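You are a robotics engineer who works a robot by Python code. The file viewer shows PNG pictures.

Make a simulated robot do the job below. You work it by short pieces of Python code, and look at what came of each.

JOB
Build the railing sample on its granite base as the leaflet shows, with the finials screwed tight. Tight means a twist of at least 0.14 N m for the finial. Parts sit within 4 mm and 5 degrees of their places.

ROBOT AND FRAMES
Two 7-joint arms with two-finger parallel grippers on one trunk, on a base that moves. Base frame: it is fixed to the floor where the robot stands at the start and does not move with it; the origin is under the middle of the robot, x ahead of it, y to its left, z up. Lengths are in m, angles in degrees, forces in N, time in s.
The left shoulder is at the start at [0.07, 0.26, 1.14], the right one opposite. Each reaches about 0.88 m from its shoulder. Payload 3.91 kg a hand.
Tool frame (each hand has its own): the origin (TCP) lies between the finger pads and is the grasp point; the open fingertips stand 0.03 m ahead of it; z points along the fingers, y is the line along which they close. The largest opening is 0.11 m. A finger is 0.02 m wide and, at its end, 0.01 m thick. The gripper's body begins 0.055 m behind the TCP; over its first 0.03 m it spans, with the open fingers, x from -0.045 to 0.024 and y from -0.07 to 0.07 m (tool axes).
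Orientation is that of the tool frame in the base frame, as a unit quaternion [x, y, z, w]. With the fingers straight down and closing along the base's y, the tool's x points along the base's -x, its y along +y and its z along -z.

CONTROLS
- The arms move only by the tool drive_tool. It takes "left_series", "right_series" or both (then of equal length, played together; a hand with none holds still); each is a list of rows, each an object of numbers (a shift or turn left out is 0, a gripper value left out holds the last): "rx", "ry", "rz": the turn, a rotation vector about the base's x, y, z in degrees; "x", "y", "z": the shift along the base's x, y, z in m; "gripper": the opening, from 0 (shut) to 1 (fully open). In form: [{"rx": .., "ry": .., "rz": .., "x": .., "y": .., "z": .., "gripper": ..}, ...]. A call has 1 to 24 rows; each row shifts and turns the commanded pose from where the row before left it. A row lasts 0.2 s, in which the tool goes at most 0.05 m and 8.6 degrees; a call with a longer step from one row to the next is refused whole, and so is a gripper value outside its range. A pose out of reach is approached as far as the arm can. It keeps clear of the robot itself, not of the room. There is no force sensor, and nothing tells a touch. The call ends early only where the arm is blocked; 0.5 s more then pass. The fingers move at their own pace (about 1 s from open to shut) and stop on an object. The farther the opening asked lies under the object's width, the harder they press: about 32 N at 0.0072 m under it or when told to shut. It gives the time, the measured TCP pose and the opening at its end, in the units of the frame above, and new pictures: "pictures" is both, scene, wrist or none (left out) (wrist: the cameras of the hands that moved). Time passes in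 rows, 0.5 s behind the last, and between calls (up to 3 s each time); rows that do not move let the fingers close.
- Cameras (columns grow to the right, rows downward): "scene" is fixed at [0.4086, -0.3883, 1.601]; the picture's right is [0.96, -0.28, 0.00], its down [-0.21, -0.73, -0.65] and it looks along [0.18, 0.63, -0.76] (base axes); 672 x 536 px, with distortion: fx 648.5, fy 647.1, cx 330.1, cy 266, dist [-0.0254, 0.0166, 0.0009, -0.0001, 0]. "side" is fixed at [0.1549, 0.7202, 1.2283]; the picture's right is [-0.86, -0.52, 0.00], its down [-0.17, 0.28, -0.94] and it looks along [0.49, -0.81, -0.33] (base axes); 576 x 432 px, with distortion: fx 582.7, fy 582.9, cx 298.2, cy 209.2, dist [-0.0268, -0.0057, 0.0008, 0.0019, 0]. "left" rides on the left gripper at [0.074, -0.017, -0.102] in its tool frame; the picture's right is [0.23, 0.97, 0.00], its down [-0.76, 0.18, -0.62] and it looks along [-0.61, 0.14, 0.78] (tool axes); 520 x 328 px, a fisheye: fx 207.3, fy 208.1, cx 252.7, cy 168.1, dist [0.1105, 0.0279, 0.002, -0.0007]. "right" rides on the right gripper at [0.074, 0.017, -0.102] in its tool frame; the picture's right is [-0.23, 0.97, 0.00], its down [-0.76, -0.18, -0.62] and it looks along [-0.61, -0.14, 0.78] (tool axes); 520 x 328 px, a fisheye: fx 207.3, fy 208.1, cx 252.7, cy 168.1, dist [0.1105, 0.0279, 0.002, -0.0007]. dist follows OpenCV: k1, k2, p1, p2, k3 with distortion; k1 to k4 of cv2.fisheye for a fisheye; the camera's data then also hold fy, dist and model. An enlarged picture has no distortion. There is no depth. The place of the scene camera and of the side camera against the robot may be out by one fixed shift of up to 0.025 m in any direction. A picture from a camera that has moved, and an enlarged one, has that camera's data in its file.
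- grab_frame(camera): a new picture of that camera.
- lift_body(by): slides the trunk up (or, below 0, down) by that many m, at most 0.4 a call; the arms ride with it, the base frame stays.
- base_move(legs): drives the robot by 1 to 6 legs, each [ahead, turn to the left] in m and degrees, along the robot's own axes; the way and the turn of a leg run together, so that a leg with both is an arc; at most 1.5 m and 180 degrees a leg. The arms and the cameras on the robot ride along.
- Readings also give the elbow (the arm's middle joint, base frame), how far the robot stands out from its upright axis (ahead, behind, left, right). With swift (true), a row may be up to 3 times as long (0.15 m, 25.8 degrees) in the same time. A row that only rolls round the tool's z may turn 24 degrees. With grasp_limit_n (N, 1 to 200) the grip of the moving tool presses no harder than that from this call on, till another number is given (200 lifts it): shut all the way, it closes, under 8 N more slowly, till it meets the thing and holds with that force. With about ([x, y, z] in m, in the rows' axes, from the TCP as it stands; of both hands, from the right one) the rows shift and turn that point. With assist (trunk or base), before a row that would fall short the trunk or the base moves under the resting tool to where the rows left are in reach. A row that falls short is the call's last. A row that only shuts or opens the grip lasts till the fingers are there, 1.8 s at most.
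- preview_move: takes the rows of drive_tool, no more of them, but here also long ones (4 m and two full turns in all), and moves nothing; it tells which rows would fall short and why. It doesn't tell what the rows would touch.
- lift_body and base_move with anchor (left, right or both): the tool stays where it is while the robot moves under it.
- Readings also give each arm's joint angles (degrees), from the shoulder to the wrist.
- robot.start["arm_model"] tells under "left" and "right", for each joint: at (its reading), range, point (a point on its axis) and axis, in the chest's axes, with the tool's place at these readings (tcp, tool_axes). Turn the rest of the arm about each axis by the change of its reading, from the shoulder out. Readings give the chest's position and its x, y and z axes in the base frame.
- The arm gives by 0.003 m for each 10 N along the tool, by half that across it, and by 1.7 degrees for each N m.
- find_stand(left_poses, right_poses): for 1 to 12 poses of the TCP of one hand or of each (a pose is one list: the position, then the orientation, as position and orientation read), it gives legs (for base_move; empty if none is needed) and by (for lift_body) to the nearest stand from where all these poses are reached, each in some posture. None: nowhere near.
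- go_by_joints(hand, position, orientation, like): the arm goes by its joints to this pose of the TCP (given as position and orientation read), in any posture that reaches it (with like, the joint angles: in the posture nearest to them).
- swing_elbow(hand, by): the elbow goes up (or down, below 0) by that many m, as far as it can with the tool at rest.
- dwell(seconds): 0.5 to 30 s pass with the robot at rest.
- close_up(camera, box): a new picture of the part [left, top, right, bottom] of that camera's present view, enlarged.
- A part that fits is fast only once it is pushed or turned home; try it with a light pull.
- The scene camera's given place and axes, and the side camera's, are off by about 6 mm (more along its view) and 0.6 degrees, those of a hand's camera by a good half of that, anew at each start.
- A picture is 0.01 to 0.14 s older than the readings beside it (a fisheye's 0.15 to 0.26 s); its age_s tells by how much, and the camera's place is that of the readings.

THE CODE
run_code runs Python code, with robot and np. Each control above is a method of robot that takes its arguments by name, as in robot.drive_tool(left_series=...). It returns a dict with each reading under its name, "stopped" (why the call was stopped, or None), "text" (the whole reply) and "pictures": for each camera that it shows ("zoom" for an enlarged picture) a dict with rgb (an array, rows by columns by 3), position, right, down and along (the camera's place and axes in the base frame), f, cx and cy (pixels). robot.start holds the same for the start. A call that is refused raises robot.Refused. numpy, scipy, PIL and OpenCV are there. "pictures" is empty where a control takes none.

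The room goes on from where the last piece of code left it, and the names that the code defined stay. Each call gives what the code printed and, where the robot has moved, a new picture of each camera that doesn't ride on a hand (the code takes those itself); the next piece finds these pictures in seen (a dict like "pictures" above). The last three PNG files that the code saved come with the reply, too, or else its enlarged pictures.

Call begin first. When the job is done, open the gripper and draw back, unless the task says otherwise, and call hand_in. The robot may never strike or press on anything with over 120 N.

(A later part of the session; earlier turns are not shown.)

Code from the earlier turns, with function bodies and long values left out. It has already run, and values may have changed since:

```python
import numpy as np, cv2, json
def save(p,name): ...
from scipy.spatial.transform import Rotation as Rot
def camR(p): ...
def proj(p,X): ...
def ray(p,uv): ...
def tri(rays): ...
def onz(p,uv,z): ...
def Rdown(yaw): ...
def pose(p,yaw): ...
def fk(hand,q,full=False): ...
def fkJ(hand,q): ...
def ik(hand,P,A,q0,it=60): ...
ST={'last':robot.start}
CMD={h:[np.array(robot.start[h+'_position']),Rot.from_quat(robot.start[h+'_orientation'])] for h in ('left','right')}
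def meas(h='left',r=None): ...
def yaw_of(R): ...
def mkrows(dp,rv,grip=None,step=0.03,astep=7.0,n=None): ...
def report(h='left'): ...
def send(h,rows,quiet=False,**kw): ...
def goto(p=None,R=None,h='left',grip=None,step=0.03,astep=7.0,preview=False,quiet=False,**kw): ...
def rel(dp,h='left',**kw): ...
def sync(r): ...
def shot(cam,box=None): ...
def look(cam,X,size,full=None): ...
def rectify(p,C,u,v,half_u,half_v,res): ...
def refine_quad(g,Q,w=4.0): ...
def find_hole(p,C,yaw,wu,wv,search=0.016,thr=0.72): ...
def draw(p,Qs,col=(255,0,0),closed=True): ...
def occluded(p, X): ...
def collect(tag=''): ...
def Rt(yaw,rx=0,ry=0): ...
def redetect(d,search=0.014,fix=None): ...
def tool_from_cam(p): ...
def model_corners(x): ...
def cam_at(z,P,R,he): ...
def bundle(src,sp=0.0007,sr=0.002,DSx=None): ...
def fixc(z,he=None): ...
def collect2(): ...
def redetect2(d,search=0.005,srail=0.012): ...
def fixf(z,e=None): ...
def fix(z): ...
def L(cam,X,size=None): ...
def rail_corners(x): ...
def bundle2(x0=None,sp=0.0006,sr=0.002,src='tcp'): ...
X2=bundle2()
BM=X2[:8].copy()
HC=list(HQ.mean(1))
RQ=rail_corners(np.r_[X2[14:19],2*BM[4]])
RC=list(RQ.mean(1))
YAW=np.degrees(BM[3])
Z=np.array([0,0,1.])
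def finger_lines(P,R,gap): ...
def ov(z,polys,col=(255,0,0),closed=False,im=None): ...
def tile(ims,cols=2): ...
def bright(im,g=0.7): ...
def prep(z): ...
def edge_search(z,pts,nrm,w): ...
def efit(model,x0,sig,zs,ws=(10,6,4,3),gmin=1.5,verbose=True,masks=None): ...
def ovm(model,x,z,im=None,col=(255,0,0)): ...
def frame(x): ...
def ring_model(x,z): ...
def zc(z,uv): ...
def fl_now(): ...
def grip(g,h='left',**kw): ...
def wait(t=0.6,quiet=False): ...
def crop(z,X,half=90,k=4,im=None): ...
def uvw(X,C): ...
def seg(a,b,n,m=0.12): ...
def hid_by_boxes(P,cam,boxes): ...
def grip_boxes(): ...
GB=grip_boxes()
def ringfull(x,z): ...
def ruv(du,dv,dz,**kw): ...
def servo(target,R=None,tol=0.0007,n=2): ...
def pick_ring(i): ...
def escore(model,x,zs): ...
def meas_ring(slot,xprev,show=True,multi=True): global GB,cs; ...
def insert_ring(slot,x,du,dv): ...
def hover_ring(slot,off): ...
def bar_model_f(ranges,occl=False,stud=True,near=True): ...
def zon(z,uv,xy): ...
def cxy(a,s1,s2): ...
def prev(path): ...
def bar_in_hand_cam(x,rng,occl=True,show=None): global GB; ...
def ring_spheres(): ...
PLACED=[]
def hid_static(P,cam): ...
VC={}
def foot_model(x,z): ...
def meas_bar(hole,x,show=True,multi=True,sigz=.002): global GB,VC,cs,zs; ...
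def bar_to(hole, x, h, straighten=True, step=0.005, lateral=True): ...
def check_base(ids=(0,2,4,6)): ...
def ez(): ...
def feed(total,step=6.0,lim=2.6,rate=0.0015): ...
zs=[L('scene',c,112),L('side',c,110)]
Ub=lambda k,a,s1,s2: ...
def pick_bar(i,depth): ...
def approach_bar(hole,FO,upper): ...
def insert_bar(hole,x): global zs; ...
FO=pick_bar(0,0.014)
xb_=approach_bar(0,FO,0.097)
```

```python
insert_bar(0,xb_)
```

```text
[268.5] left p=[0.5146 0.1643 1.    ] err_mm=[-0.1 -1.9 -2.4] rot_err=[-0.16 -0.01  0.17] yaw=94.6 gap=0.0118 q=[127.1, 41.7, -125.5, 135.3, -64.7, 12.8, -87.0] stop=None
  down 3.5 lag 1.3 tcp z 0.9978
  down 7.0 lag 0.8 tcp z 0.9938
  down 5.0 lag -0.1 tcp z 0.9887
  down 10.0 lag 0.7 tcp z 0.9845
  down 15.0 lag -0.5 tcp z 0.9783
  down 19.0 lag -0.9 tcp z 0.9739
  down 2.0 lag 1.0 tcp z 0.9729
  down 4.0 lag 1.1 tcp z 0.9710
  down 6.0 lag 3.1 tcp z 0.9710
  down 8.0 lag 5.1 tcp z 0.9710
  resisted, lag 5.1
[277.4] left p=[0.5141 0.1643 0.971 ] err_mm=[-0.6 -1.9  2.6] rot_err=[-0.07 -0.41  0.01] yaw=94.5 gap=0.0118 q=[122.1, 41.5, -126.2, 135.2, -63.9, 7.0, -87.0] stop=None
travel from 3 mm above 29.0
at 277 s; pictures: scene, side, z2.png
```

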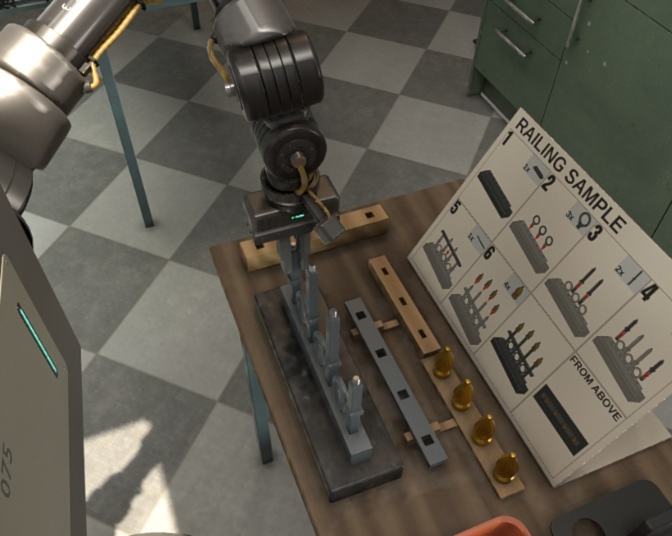

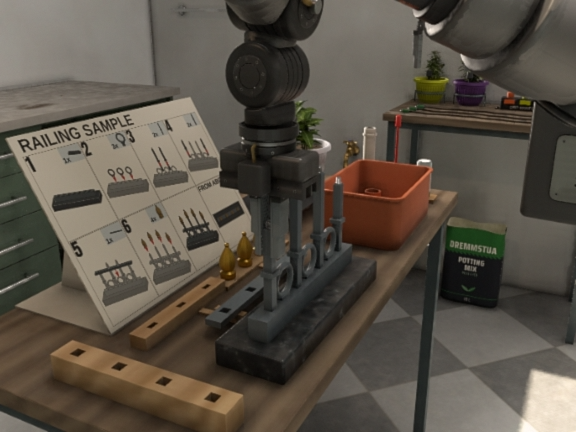

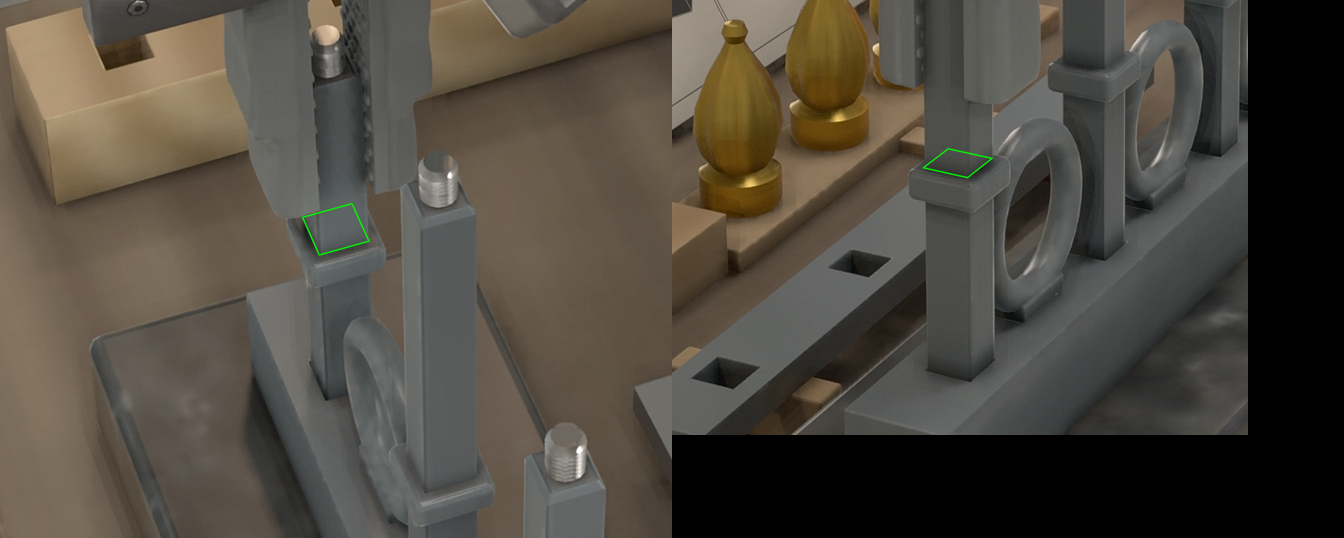

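```python
ruv(0,0,4.0,step=0.002,quiet=True); grip(0.36); rel((0,0,0.11),step=0.02,quiet=True); PLACED.append((0,0.12))
goto((0.58,0.20,1.11),quiet=True); wait(0.8)
STUD={}
def meas_studs(ids=(0,2,4,6),show=True):
    ims=[]
    for k in ids:
        h=0.120 if k in(0,6) else 0.155; t=HC[k]+h*Z; c=t-0.025*Z
        zs=[L('scene',c,112),L('side',c,96)]
        m=bar_model_f([(-0.013,-0.05,14)],near=False)
        x=efit(m,np.r_[t,0,0,BM[3],0.012,0.0029],[.002]*3+[.01,.01,0,.0002,.0002],zs,ws=(10,6,4,3),verbose=False); STUD[k]=x
        print(k,uvw(x[:3],HC[k]),np.degrees(x[3:5]).round(2),round(escore(m,x,zs),2))
        ims+=[ovm(m,x,crop(z,t-0.01*Z,85,2)) for z in zs]
    if show: save(tile(ims,4),'z1.png')
meas_studs()
zr1=[L('scene',RC[3],112),L('side',RC[3],96),L('scene',RC[0],112),L('side',RC[0],96)]
save(tile([ov(z,RQ,(0,255,0),True,bright(z['rgb'])) for z in zr1]),'z2.png')
```

```text
[279.0] left p=[0.5139 0.1659 0.9709] err_mm=[-0.8 -0.3 -1.5] rot_err=[-0.23 -0.25  0.01] yaw=94.5 gap=0.0398 q=[122.0, 41.6, -126.2, 135.2, -63.9, 7.0, -87.1] stop=None
[282.6] left p=[0.5774 0.1978 1.1069] err_mm=[-2.6 -2.2 -3.1] rot_err=[-0.23 -0.25  0.01] yaw=94.5 gap=0.0398 q=[138.1, 41.3, -125.4, 116.2, -73.9, 30.4, -106.6] stop=None
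0 [  0.1   -0.09 119.93] [-0.15 -0.03] 0.93
2 [  0.02   0.24 154.86] [-0.14  0.04] 0.91
4 [ -0.28  -0.03 153.02] [-0.26  0.08] 0.84
6 [  0.1    0.3  119.95] [-0.25  0.13] 0.9
at 283 s; pictures: scene, side, z1.png, z2.png
```

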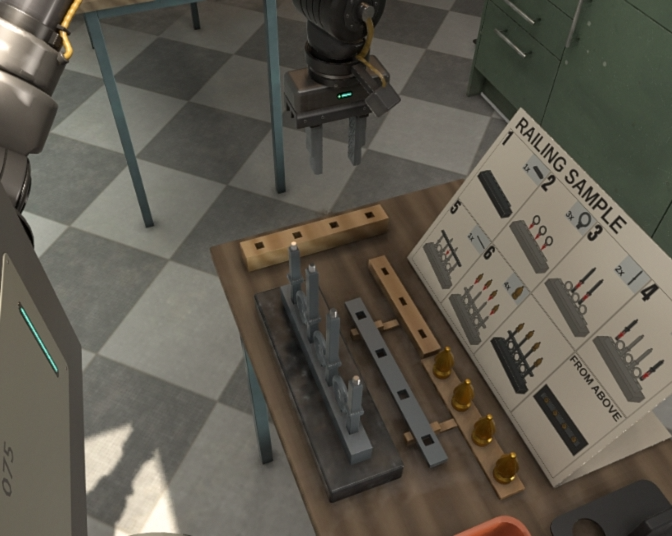

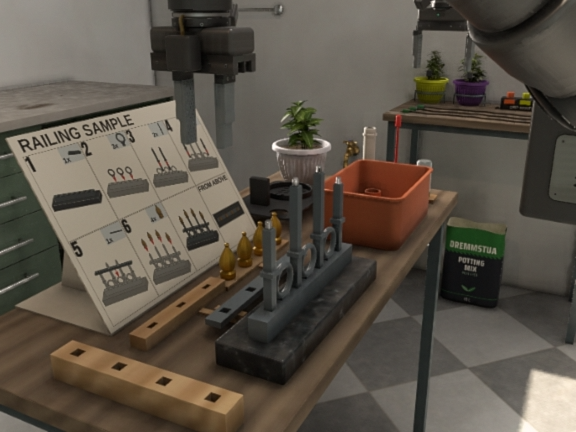

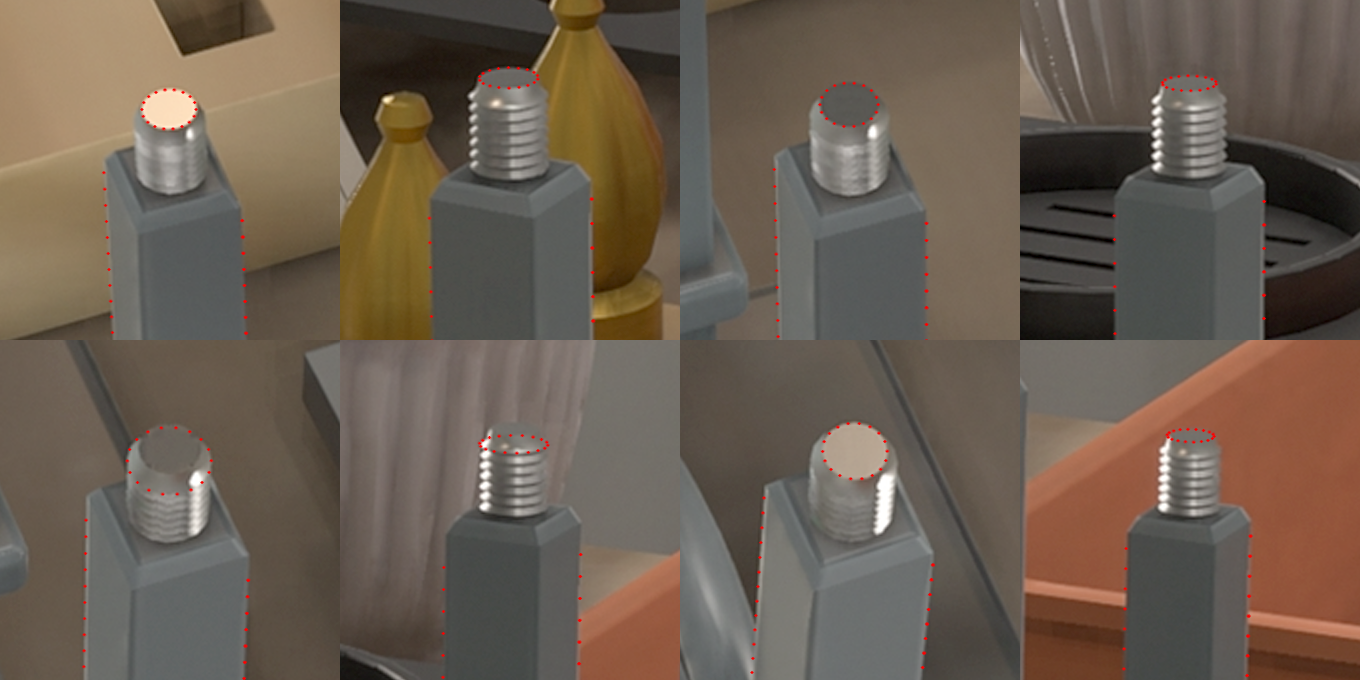

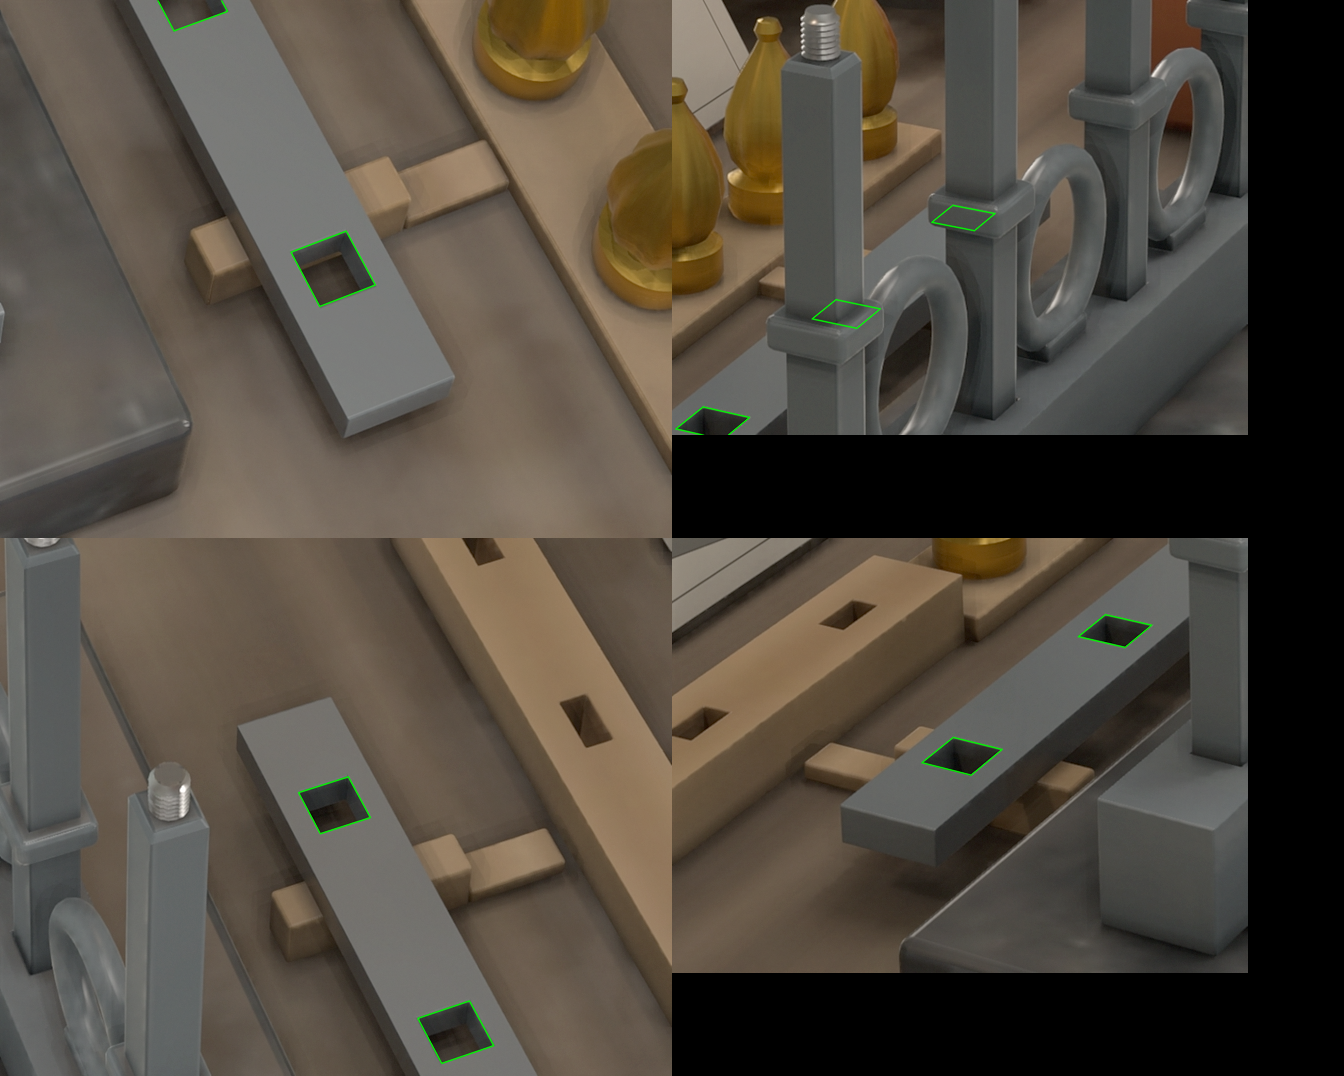

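```python
ry=X2[17]; Ur=np.array([np.cos(ry),np.sin(ry),0]); Vr=np.array([-np.sin(ry),np.cos(ry),0]); RM=X2[14:17].copy()
def ruvw(X): d=np.array(X)-RM; return (np.array([d@Ur,d@Vr,d@Z])*1000).round(2)
z=zr1[3]; a=onz(z,(842-672,807-538),RM[2]); b=onz(z,(935-672,830-538),RM[2]); print(ruvw(a),ruvw(b),'bottom',zon(z,(935-672,866-538),b[:2])-RM[2])
z=zr1[0]; print(ruvw(onz(z,(346,423),RM[2])),ruvw(onz(z,(454,378),RM[2])))
z=zr1[2]; print(ruvw(onz(z,(238,726-538),RM[2])),ruvw(onz(z,(331,697-538),RM[2])))
z=zr1[3]; a=onz(z,(1214-672,829-538),BM[2]); print('base rail corner',uvw(a,HC[0]),'granite top',zon(z,(1215-672,955-538),a[:2]))
print('granite edge',ruvw(onz(zr1[0],(190,422),0.836)),'table?',zon(zr1[0],(177,490),onz(zr1[0],(190,422),0.836)[:2]))
print('ring holder corner',ruvw(onz(zr1[3],(963-672,574-538),0.821)),zon(zr1[3],(963-672,640-538),onz(zr1[3],(963-672,574-538),0.821)[:2]))
print('rail centre',RM, 'offset to base line',uvw(RM,HC[3]))
```

```text
[ 11.71 140.05   0.  ] [-13.07 139.54   0.  ] bottom -0.009203058848135437
[ -13.7  -140.14    0.  ] [  12.48 -139.69    0.  ]
[-12.7  139.13   0.  ] [ 12.95 139.13   0.  ]
base rail corner [-13.92  31.49   0.  ] granite top 0.837
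granite edge [ -47.04 -131.13    9.3 ] table? 0.8016
ring holder corner [58.46 15.17 -5.7 ] 0.8016
rail centre [0.6169 0.0346 0.8267] offset to base line [ 92.5  -30.85 -39.82]
at 283 s; pictures: none, as the robot has not moved
```

```python
P,R=meas()
zg=L('side',P+R.apply([-0.01,0,-0.06]),130); zg2=L('scene',P+R.apply([0,0,-0.06]),150)
def boxlines(P,R,lo,hi):
    c=np.array([[x,y,z] for x in(lo[0],hi[0]) for y in(lo[1],hi[1]) for z in(lo[2],hi[2])]); W=P+R.apply(c)
    return [W[[i,j]] for i in range(8) for j in range(i) if bin(i^j).count('1')==1]
bl=boxlines(P,R,(-.045,-.07,-.085),(.024,.07,-.055))
zz=crop(zg,P+R.apply([-0.01,0,-0.06]),260,2)
save(ov(zz,bl,(0,255,0),im=bright(zz['rgb'],0.5)),'z1.png'); save(ov(zg2,bl,(0,255,0),im=bright(zg2['rgb'],0.6)),'z2.png')
```

```text
at 283 s; pictures: z1.png, z2.png
```

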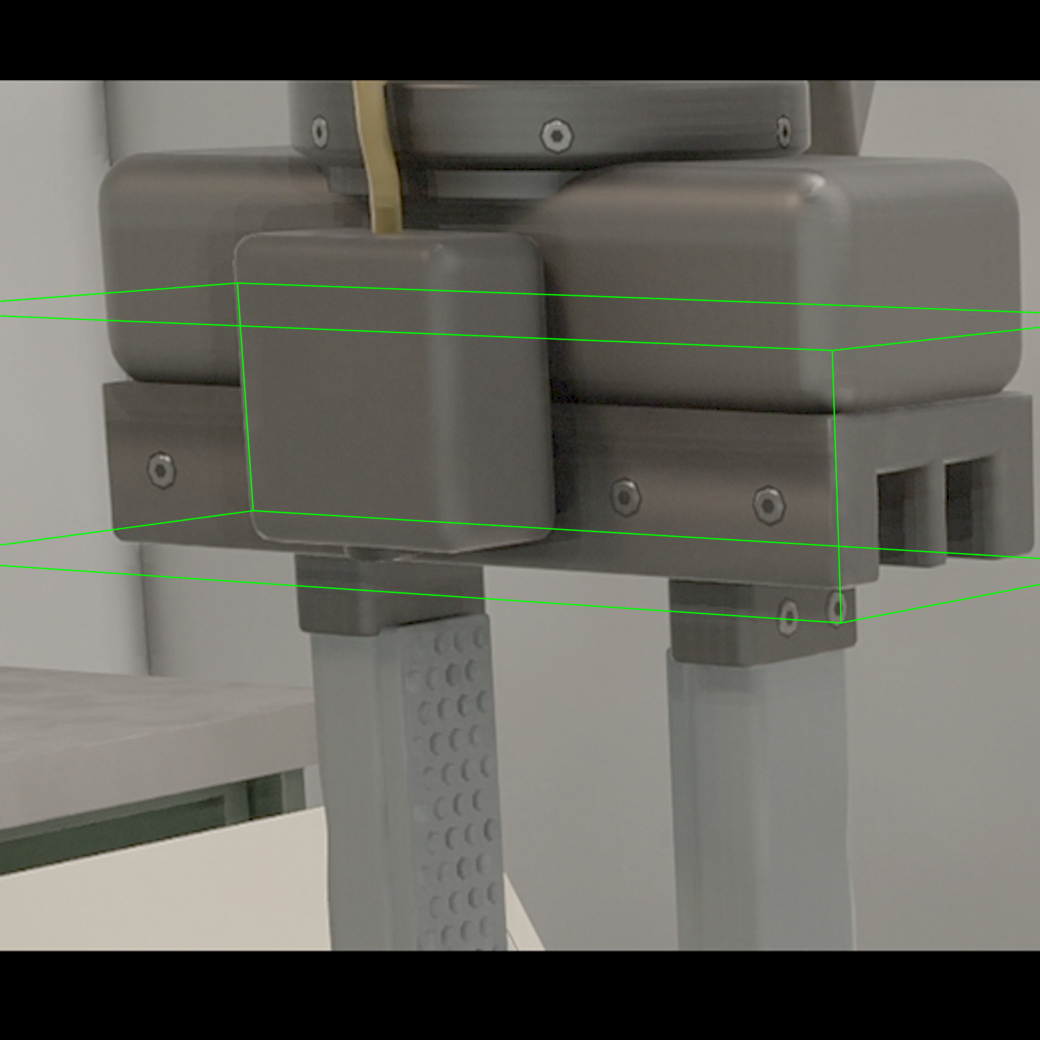

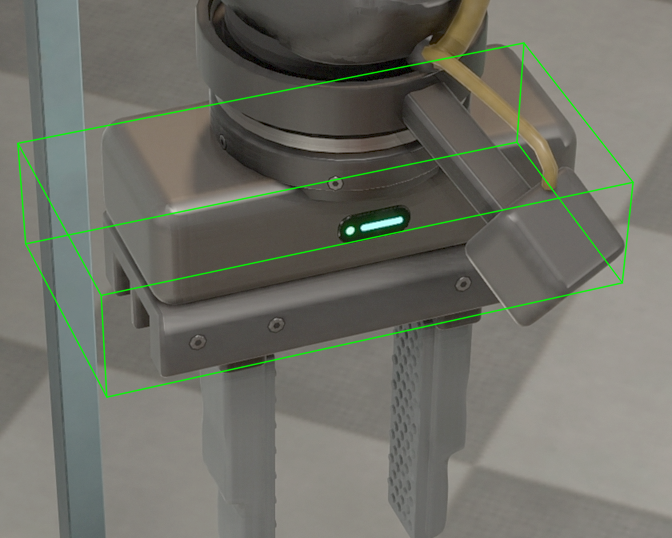

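```python
goto((RM[0]+0.001,RM[1]+0.0015,1.10),Rdown(95.6),grip=0.42,quiet=True)
goto((RM[0]+0.001,RM[1]+0.0015,0.95),step=0.025,quiet=True); wait(0.5); print(ST['last']['left_elbow'])
def rail_model(x,z):
    A=frame(x); w,l,t=0.0125,0.140,0.009; cl=A.T@(z['position']-x[:3]); Ps=[];Ts=[]
    def add(a,b,n,m=0.03):
        p,tt=seg(a,b,n,m); Ps.append(p); Ts.append(tt)
    for s in(-1,1):
        add((s*w,-l,0),(s*w,l,0),70); add((-w,s*l,0),(w,s*l,0),7,0.12)
    sx=np.sign(cl[0]); sy=np.sign(cl[1])
    if z['cam']!='left':
        add((sx*w,-l,-t),(sx*w,l,-t),70); add((-w,sy*l,-t),(w,sy*l,-t),7,0.12)
    for k in range(4):
        yc=(k-1.5)*2*BM[4]; a=0.0068
        for s in(-1,1):
            add((s*a,yc-a,0),(s*a,yc+a,0),6,0.15); add((-a,yc+s*a,0),(a,yc+s*a,0),6,0.15)
    P=x[:3]+np.vstack(Ps)@A.T; T=np.vstack(Ts)@A.T
    key=(id(z),tuple(np.round(x[:3],3)))
    if key not in VC:
        Rb=Rot.from_rotvec([0,0,BM[3]]); bx=[(HC[k],Rb,(-.0072,-.0072,0),(.0072,.0072,h+0.001)) for k,h in PLACED]
        uv=proj(z,P); front=(P-z['position'])@np.array(z['along'])>0.02
        VC[key]=hid_by_boxes(P,z['position'],GB+bx)&front
    return P,T,VC[key]
save(L('side',meas()[0]+[0,0,0.08],300)['rgb'],'z1.png')
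```

```text
[286.7] left p=[0.6172 0.0356 0.9477] err_mm=[-0.7 -0.5 -2.3] rot_err=[-0.07 -0.25  0.08] yaw=95.7 gap=0.0465 q=[112.6, 18.6, -121.7, 108.0, -60.7, 13.1, -86.8] stop=None
[0.5331, 0.2338, 1.3151]
at 287 s; pictures: scene, side, z1.png
```

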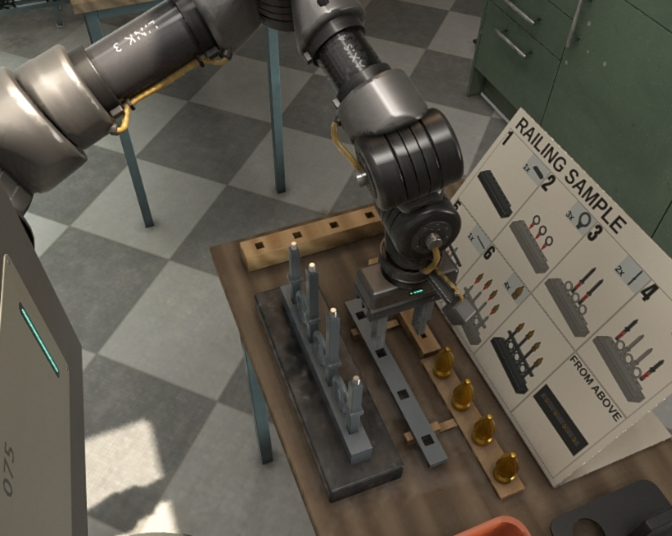

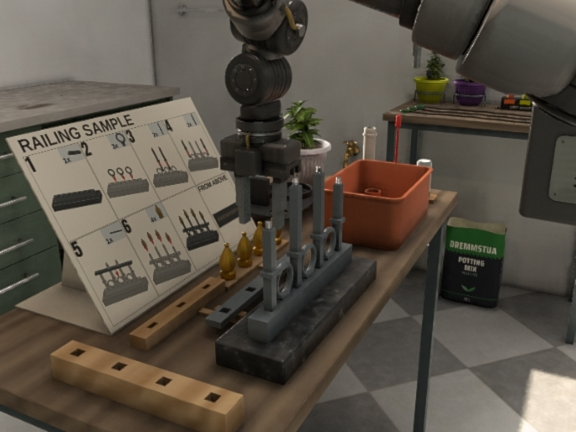

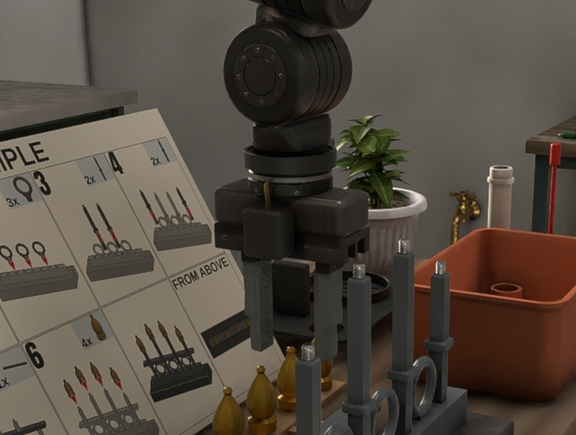

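```python
goto((RM[0]+0.001,RM[1]+0.0015,0.875),step=0.015,quiet=True); wait(0.5)
goto((RM[0]+0.001,RM[1]+0.0015,0.8515),step=0.006,quiet=True); wait(0.7)
def rail_in_hand():
    global GB,VC; GB=grip_boxes(); VC={}
    zs=[L('left',RM-0.015*Vr,110),L('left',RM+0.07*Vr,87)]
    x=efit(rail_model,np.r_[RM,0,0,ry],[.003,.003,.001,0,0,.01],zs,ws=(16,10,5,3))
    d=uvw(x[:3],meas()[0]); print('rail top centre rel TCP',d,'yaw rel',round(np.degrees(x[5])+90-yaw_of(meas()[1]),2),round(escore(rail_model,x,zs),2))
    zs.append(L('scene',RM,112))
    save(tile([ovm(rail_model,x,z,ov(z,fl_now(),(0,255,0),im=bright(z['rgb']))) for z in zs]),'z1.png'); return d
d=rail_in_hand()
```

```text
[288.6] left p=[0.6156 0.036  0.8722] err_mm=[-2.3 -0.1 -2.8] rot_err=[-0.07 -0.25  0.08] yaw=95.7 gap=0.0465 q=[104.5, 17.1, -125.5, 105.1, -56.4, 5.6, -88.3] stop=None
[290.5] left p=[0.6155 0.0347 0.8517] err_mm=[-2.4 -1.4  0.2] rot_err=[-0.15 -0.17 -0.01] yaw=95.6 gap=0.0465 q=[101.8, 16.5, -126.3, 103.2, -55.5, 3.8, -89.4] stop=None
  fit n [65, 39] med px [2.07, 0.37]
rail top centre rel TCP [  0.36  -0.16 -23.64] yaw rel 0.16 0.19
at 290 s; pictures: scene, side, z1.png
```

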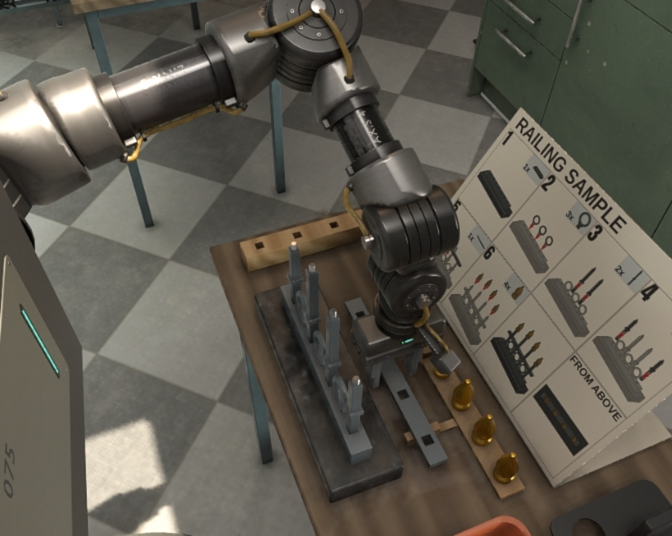

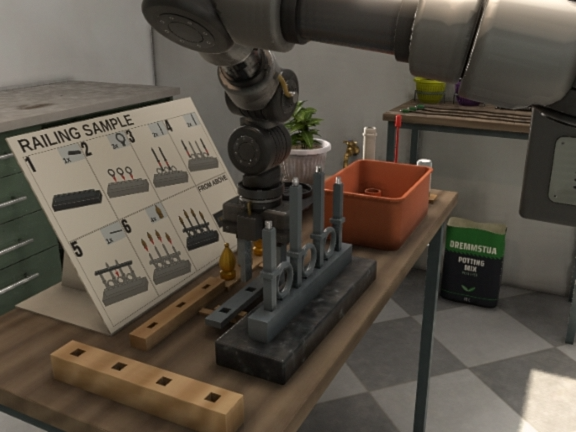

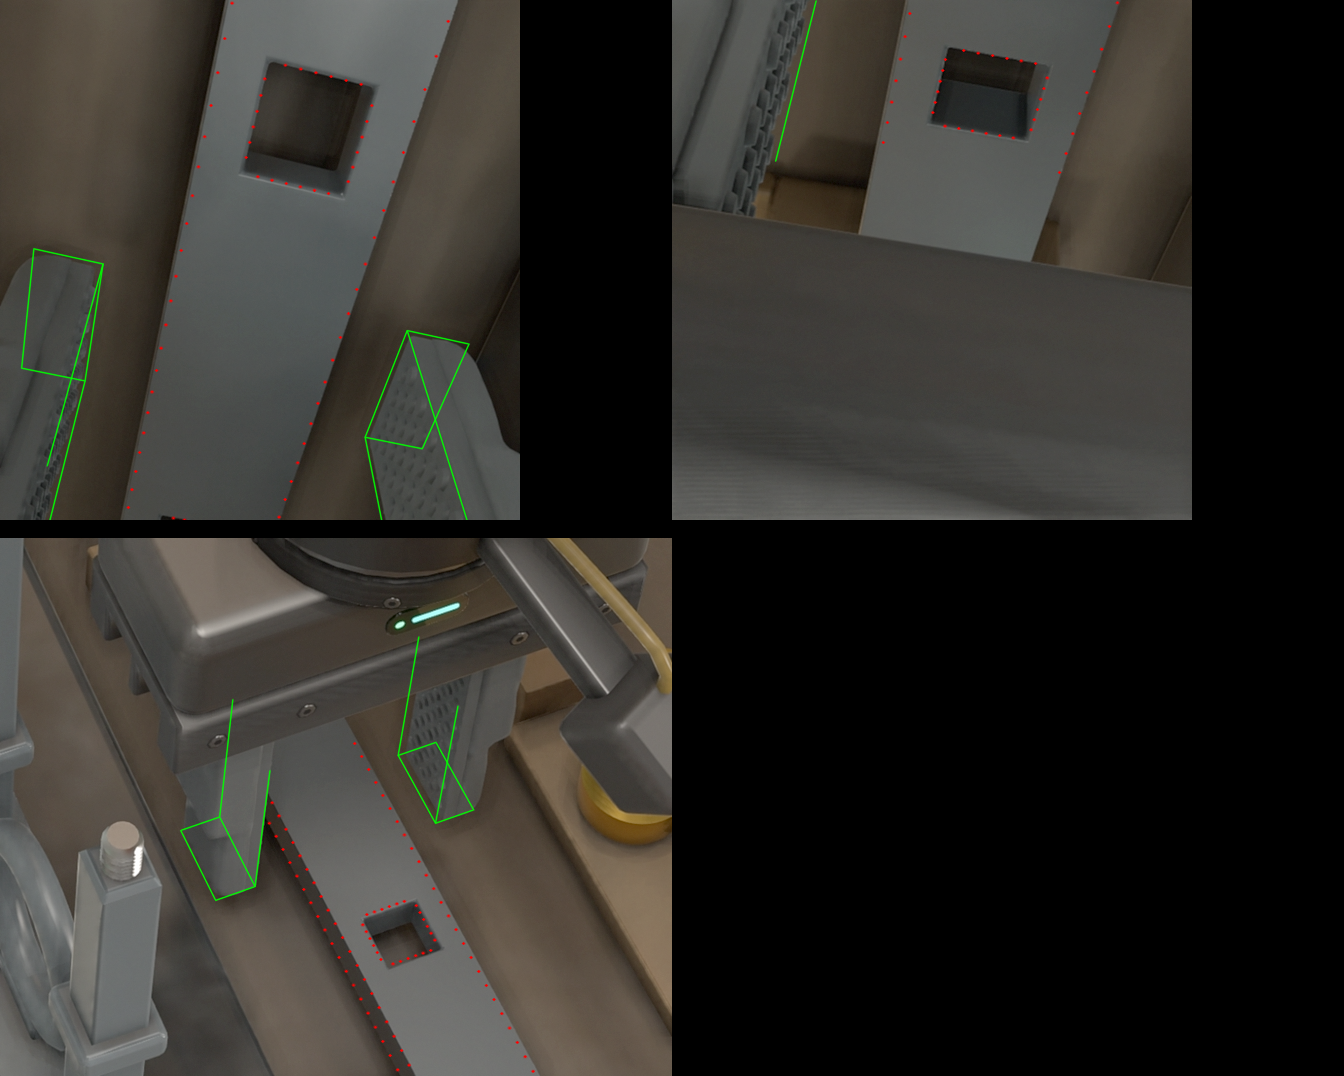

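```python
ruv(0,0,-1.0,quiet=True); wait(0.5); grip(0,grasp_limit_n=200); wait(0.6)
rel((0,0,0.016),step=0.003); wait(0.6)
def rail_model(x,z):
    A=frame(x); w,l,t=0.013,0.140,0.009; cl=A.T@(z['position']-x[:3]); Ps=[];Ts=[]
    def add(a,b,n,m=0.03):
        p,tt=seg(a,b,n,m); Ps.append(p); Ts.append(tt)
    for s in(-1,1):
        add((s*w,-l,0),(s*w,l,0),60); add((-w,s*l,0),(w,s*l,0),7,0.12)
    sx=np.sign(cl[0]); sy=np.sign(cl[1])
    if z['cam']!='left':
        add((sx*w,-l,-t),(sx*w,l,-t),60); add((-w,sy*l,-t),(w,sy*l,-t),7,0.12)
    for k in range(4):
        yc=(k-1.5)*2*BM[4]; a=0.0068
        for s in(-1,1):
            add((s*a,yc-a,0),(s*a,yc+a,0),6,0.15); add((-a,yc+s*a,0),(a,yc+s*a,0),6,0.15)
    P=x[:3]+np.vstack(Ps)@A.T; T=np.vstack(Ts)@A.T
    key=(id(z),tuple(np.round(x[:3],3)))
    if key not in VC:
        Rb=Rot.from_rotvec([0,0,BM[3]]); bx=[(HC[k],Rb,(-.0072,-.0072,0),(.0072,.0072,h+0.001)) for k,h in PLACED]
        VC[key]=hid_by_boxes(P,z['position'],GB+bx)&((P-z['position'])@np.array(z['along'])>0.02)
    return P,T,VC[key]
def meas_rail(x,show=True,ws=(12,7,4,3),sig=(.003,.003,.003,.02,.02,.01)):
    global GB,VC,zs; GB=grip_boxes(); VC={}; A=frame(x)
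    zs=[L(cam,x[:3]+s*0.1*A[:,1]) for s in(1,-1) for cam in('scene','side')]
    x=efit(rail_model,x,sig,zs,ws=ws,gmin=0.8); A=frame(x)
    print('score',round(escore(rail_model,x,zs),2),'ang',np.degrees(x[3:6]).round(2),'tcp',uvw(meas()[0],HC[3]),'centre',uvw(x[:3],HC[3]))
    for k in range(4): print('   hole',2*k,'underside',uvw(x[:3]+A@np.array([0,(1.5-k)*2*BM[4],-0.009]),HC[2*k]))
    if show: save(tile([ovm(rail_model,x,z) for z in zs]),'z2.png')
    return x
xl=meas_rail(np.r_[RM+[0,0,0.015],0,0,ry])
```

```text
[291.3] left p=[0.6169 0.0351 0.849 ] err_mm=[-1.  -1.  -1.5] rot_err=[-0.15 -0.17 -0.01] yaw=95.6 gap=0.0465 q=[101.7, 16.4, -126.4, 103.1, -55.4, 3.7, -89.4] stop=None
[292.1] left p=[0.6163 0.0345 0.8488] err_mm=[-1.6 -1.6 -1.7] rot_err=[-0.15 -0.17 -0.01] yaw=95.6 gap=0.0259 q=[101.6, 16.4, -126.3, 103.2, -55.4, 3.6, -89.4] stop=None
[292.7] left p=[0.6163 0.0345 0.8488] err_mm=[-1.6 -1.6 -1.7] rot_err=[-0.15 -0.17 -0.01] yaw=95.6 gap=0.0259 q=[101.6, 16.4, -126.3, 103.2, -55.4, 3.6, -89.4] stop=None
[294.2] left p=[0.618  0.0346 0.8633] err_mm=[ 0.1 -1.5 -3.2] rot_err=[-0.15 -0.17 -0.01] yaw=95.6 gap=0.0259 q=[103.4, 16.8, -125.5, 104.1, -56.4, 5.0, -88.9] stop=None
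[294.8] left p=[0.618  0.0346 0.8631] err_mm=[ 0.1 -1.5 -3.4] rot_err=[-0.15 -0.17 -0.01] yaw=95.6 gap=0.0259 q=[103.4, 16.8, -125.5, 104.1, -56.4, 5.0, -88.9] stop=None
  fit n [0, 145, 126, 72] med px [None, 0.31, 0.36, 0.36]
score 0.46 ang [0.01 0.49 5.75] tcp [ 93.61 -30.91  -3.42] centre [ 93.11 -30.88 -24.41]
   hole 0 underside [ 90.97 -30.9  -33.39]
   hole 2 underside [ 92.34 -30.89 -33.4 ]
   hole 4 underside [ 93.72 -30.88 -33.41]
   hole 6 underside [ 95.09 -30.86 -33.42]
at 295 s; pictures: scene, side, z2.png
```

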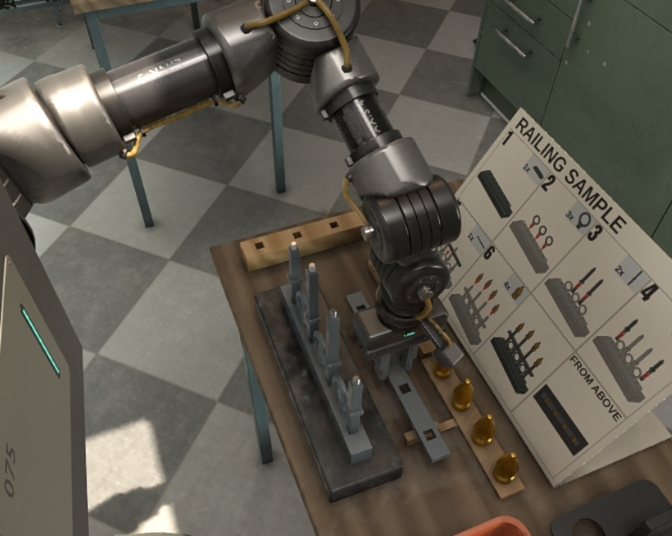

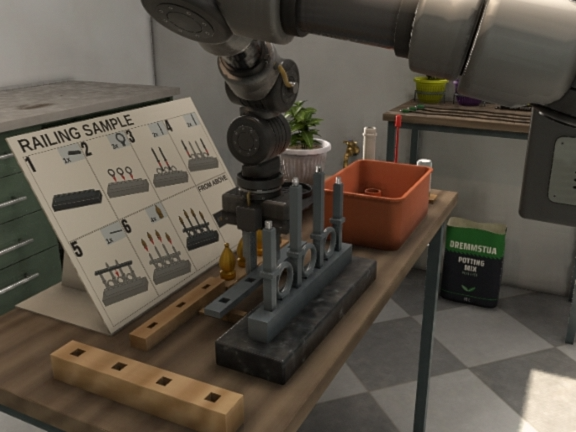

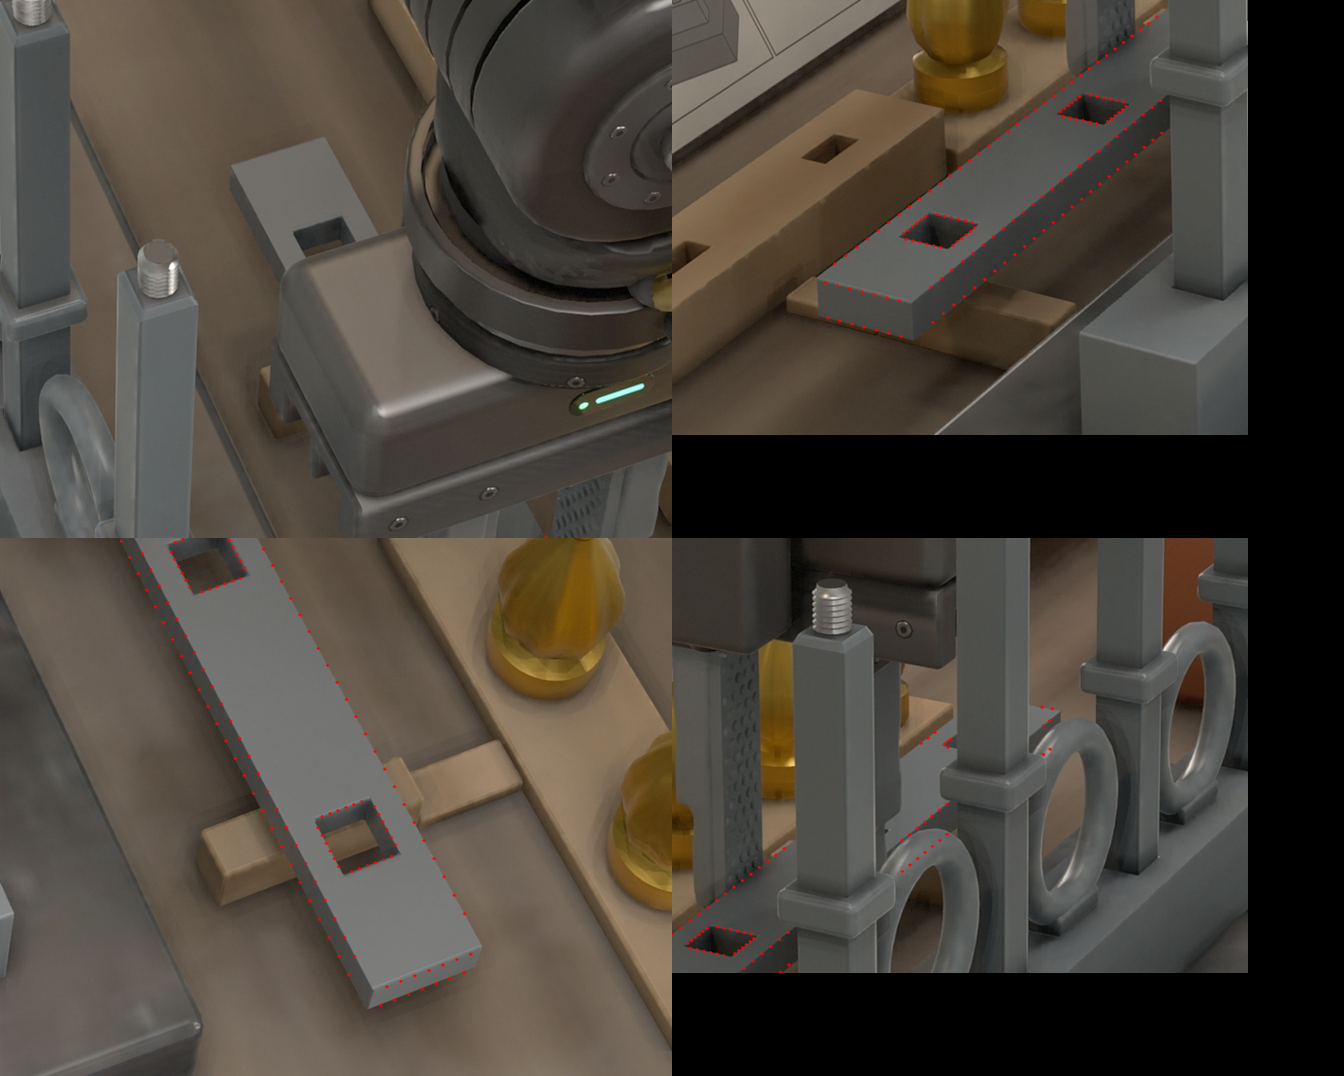

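```python
offr=xl[:3]-meas()[0]; print(offr)
goto((CMD['left'][0][0],CMD['left'][0][1],1.08),step=0.015,quiet=True)
goto((HC[3][0]+0.0012,HC[3][1]+0.0012,1.08),Rdown(90+YAW-0.15),step=0.012,quiet=True)
goto((HC[3][0]+0.0012,HC[3][1]+0.0012,1.062),step=0.005,quiet=True); wait(0.8)
xl=meas_rail(np.r_[meas()[0]+offr,0,0,BM[3]],ws=(16,10,5,3))
```

```text
[-0.0005 -0.     -0.021 ]
[302.7] left p=[0.5228 0.0577 1.0588] err_mm=[-0.6 -1.3 -3.2] rot_err=[-0.16 -0.17  0.12] yaw=94.6 gap=0.0259 q=[128.3, 26.8, -112.4, 130.3, -64.9, 23.0, -72.6] stop=None
  fit n [10, 156, 117, 145] med px [0.79, 0.43, 0.43, 0.45]
score 0.39 ang [0.   0.11 4.81] tcp [  0.59  -0.17 192.28] centre [  0.1    0.28 169.73]
   hole 0 underside [ -0.22   0.28 160.73]
   hole 2 underside [ -0.02   0.28 160.73]
   hole 4 underside [  0.18   0.28 160.73]
   hole 6 underside [  0.38   0.28 160.73]
at 303 s; pictures: scene, side, z2.png
```

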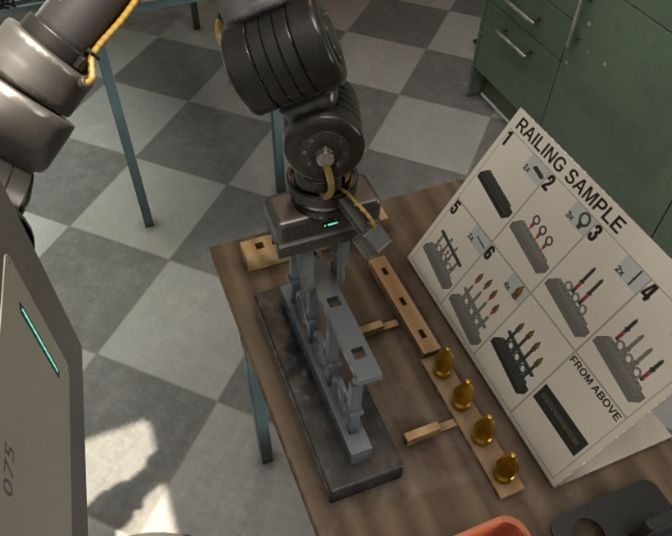

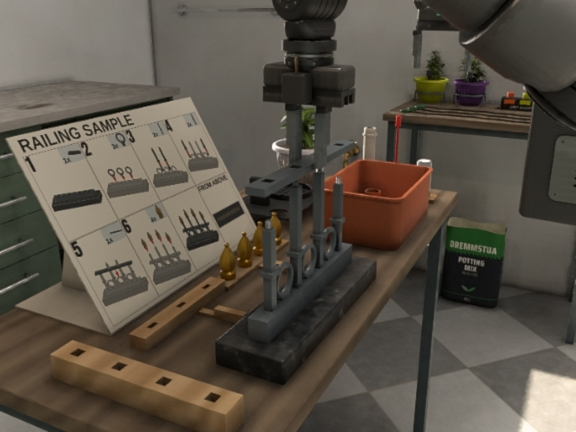

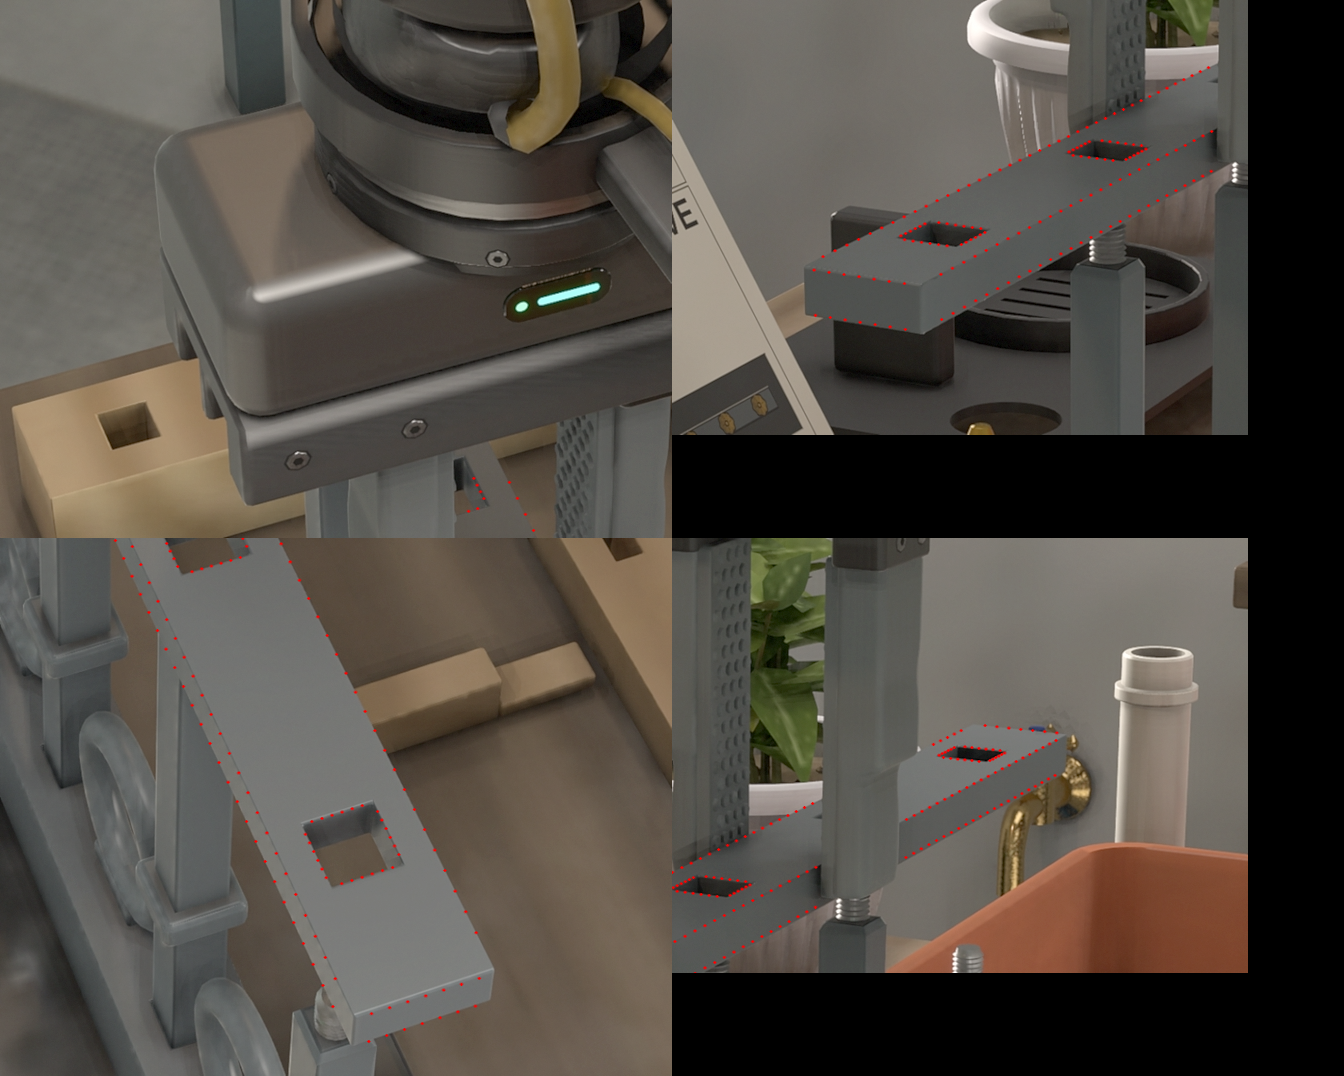

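```python
ruv(-0.1,-0.2,0,quiet=True); wait(0.5)
d,lag=feed(36,4.5,lim=2.8); wait(0.6)
xl[2]-=d/1000; xl=meas_rail(xl)
```

```text
[303.7] left p=[0.5236 0.0573 1.0588] err_mm=[ 0.3 -1.5 -3.2] rot_err=[-0.16 -0.17  0.12] yaw=94.6 gap=0.0259 q=[128.3, 26.7, -112.4, 130.2, -64.9, 23.1, -72.6] stop=None
  down 4.5 lag 0.8 tcp z 1.0551
  down 9.0 lag -0.9 tcp z 1.0489
  down 13.5 lag -0.7 tcp z 1.0446
  down 18.0 lag -1.7 tcp z 1.0391
  down 22.5 lag 0.1 tcp z 1.0364
  down 27.0 lag 0.6 tcp z 1.0324
  down 31.5 lag -0.3 tcp z 1.0270
  down 36.0 lag 0.2 tcp z 1.0230
[312.2] left p=[0.5237 0.0567 1.023 ] err_mm=[ 0.4 -2.1 -3. ] rot_err=[-0.16 -0.17  0.12] yaw=94.6 gap=0.0259 q=[123.3, 25.9, -113.8, 131.0, -64.4, 17.0, -72.0] stop=None
  fit n [5, 124, 113, 110] med px [0.75, 0.41, 0.3, 0.5]
score 0.38 ang [-0.01  0.16  4.78] tcp [  1.41  -1.24 156.48] centre [  1.19  -1.24 133.56]
   hole 0 underside [  0.92  -1.24 124.55]
   hole 2 underside [  1.08  -1.24 124.55]
   hole 4 underside [  1.25  -1.24 124.56]
   hole 6 underside [  1.41  -1.24 124.57]
at 312 s; pictures: scene, side, z2.png
```

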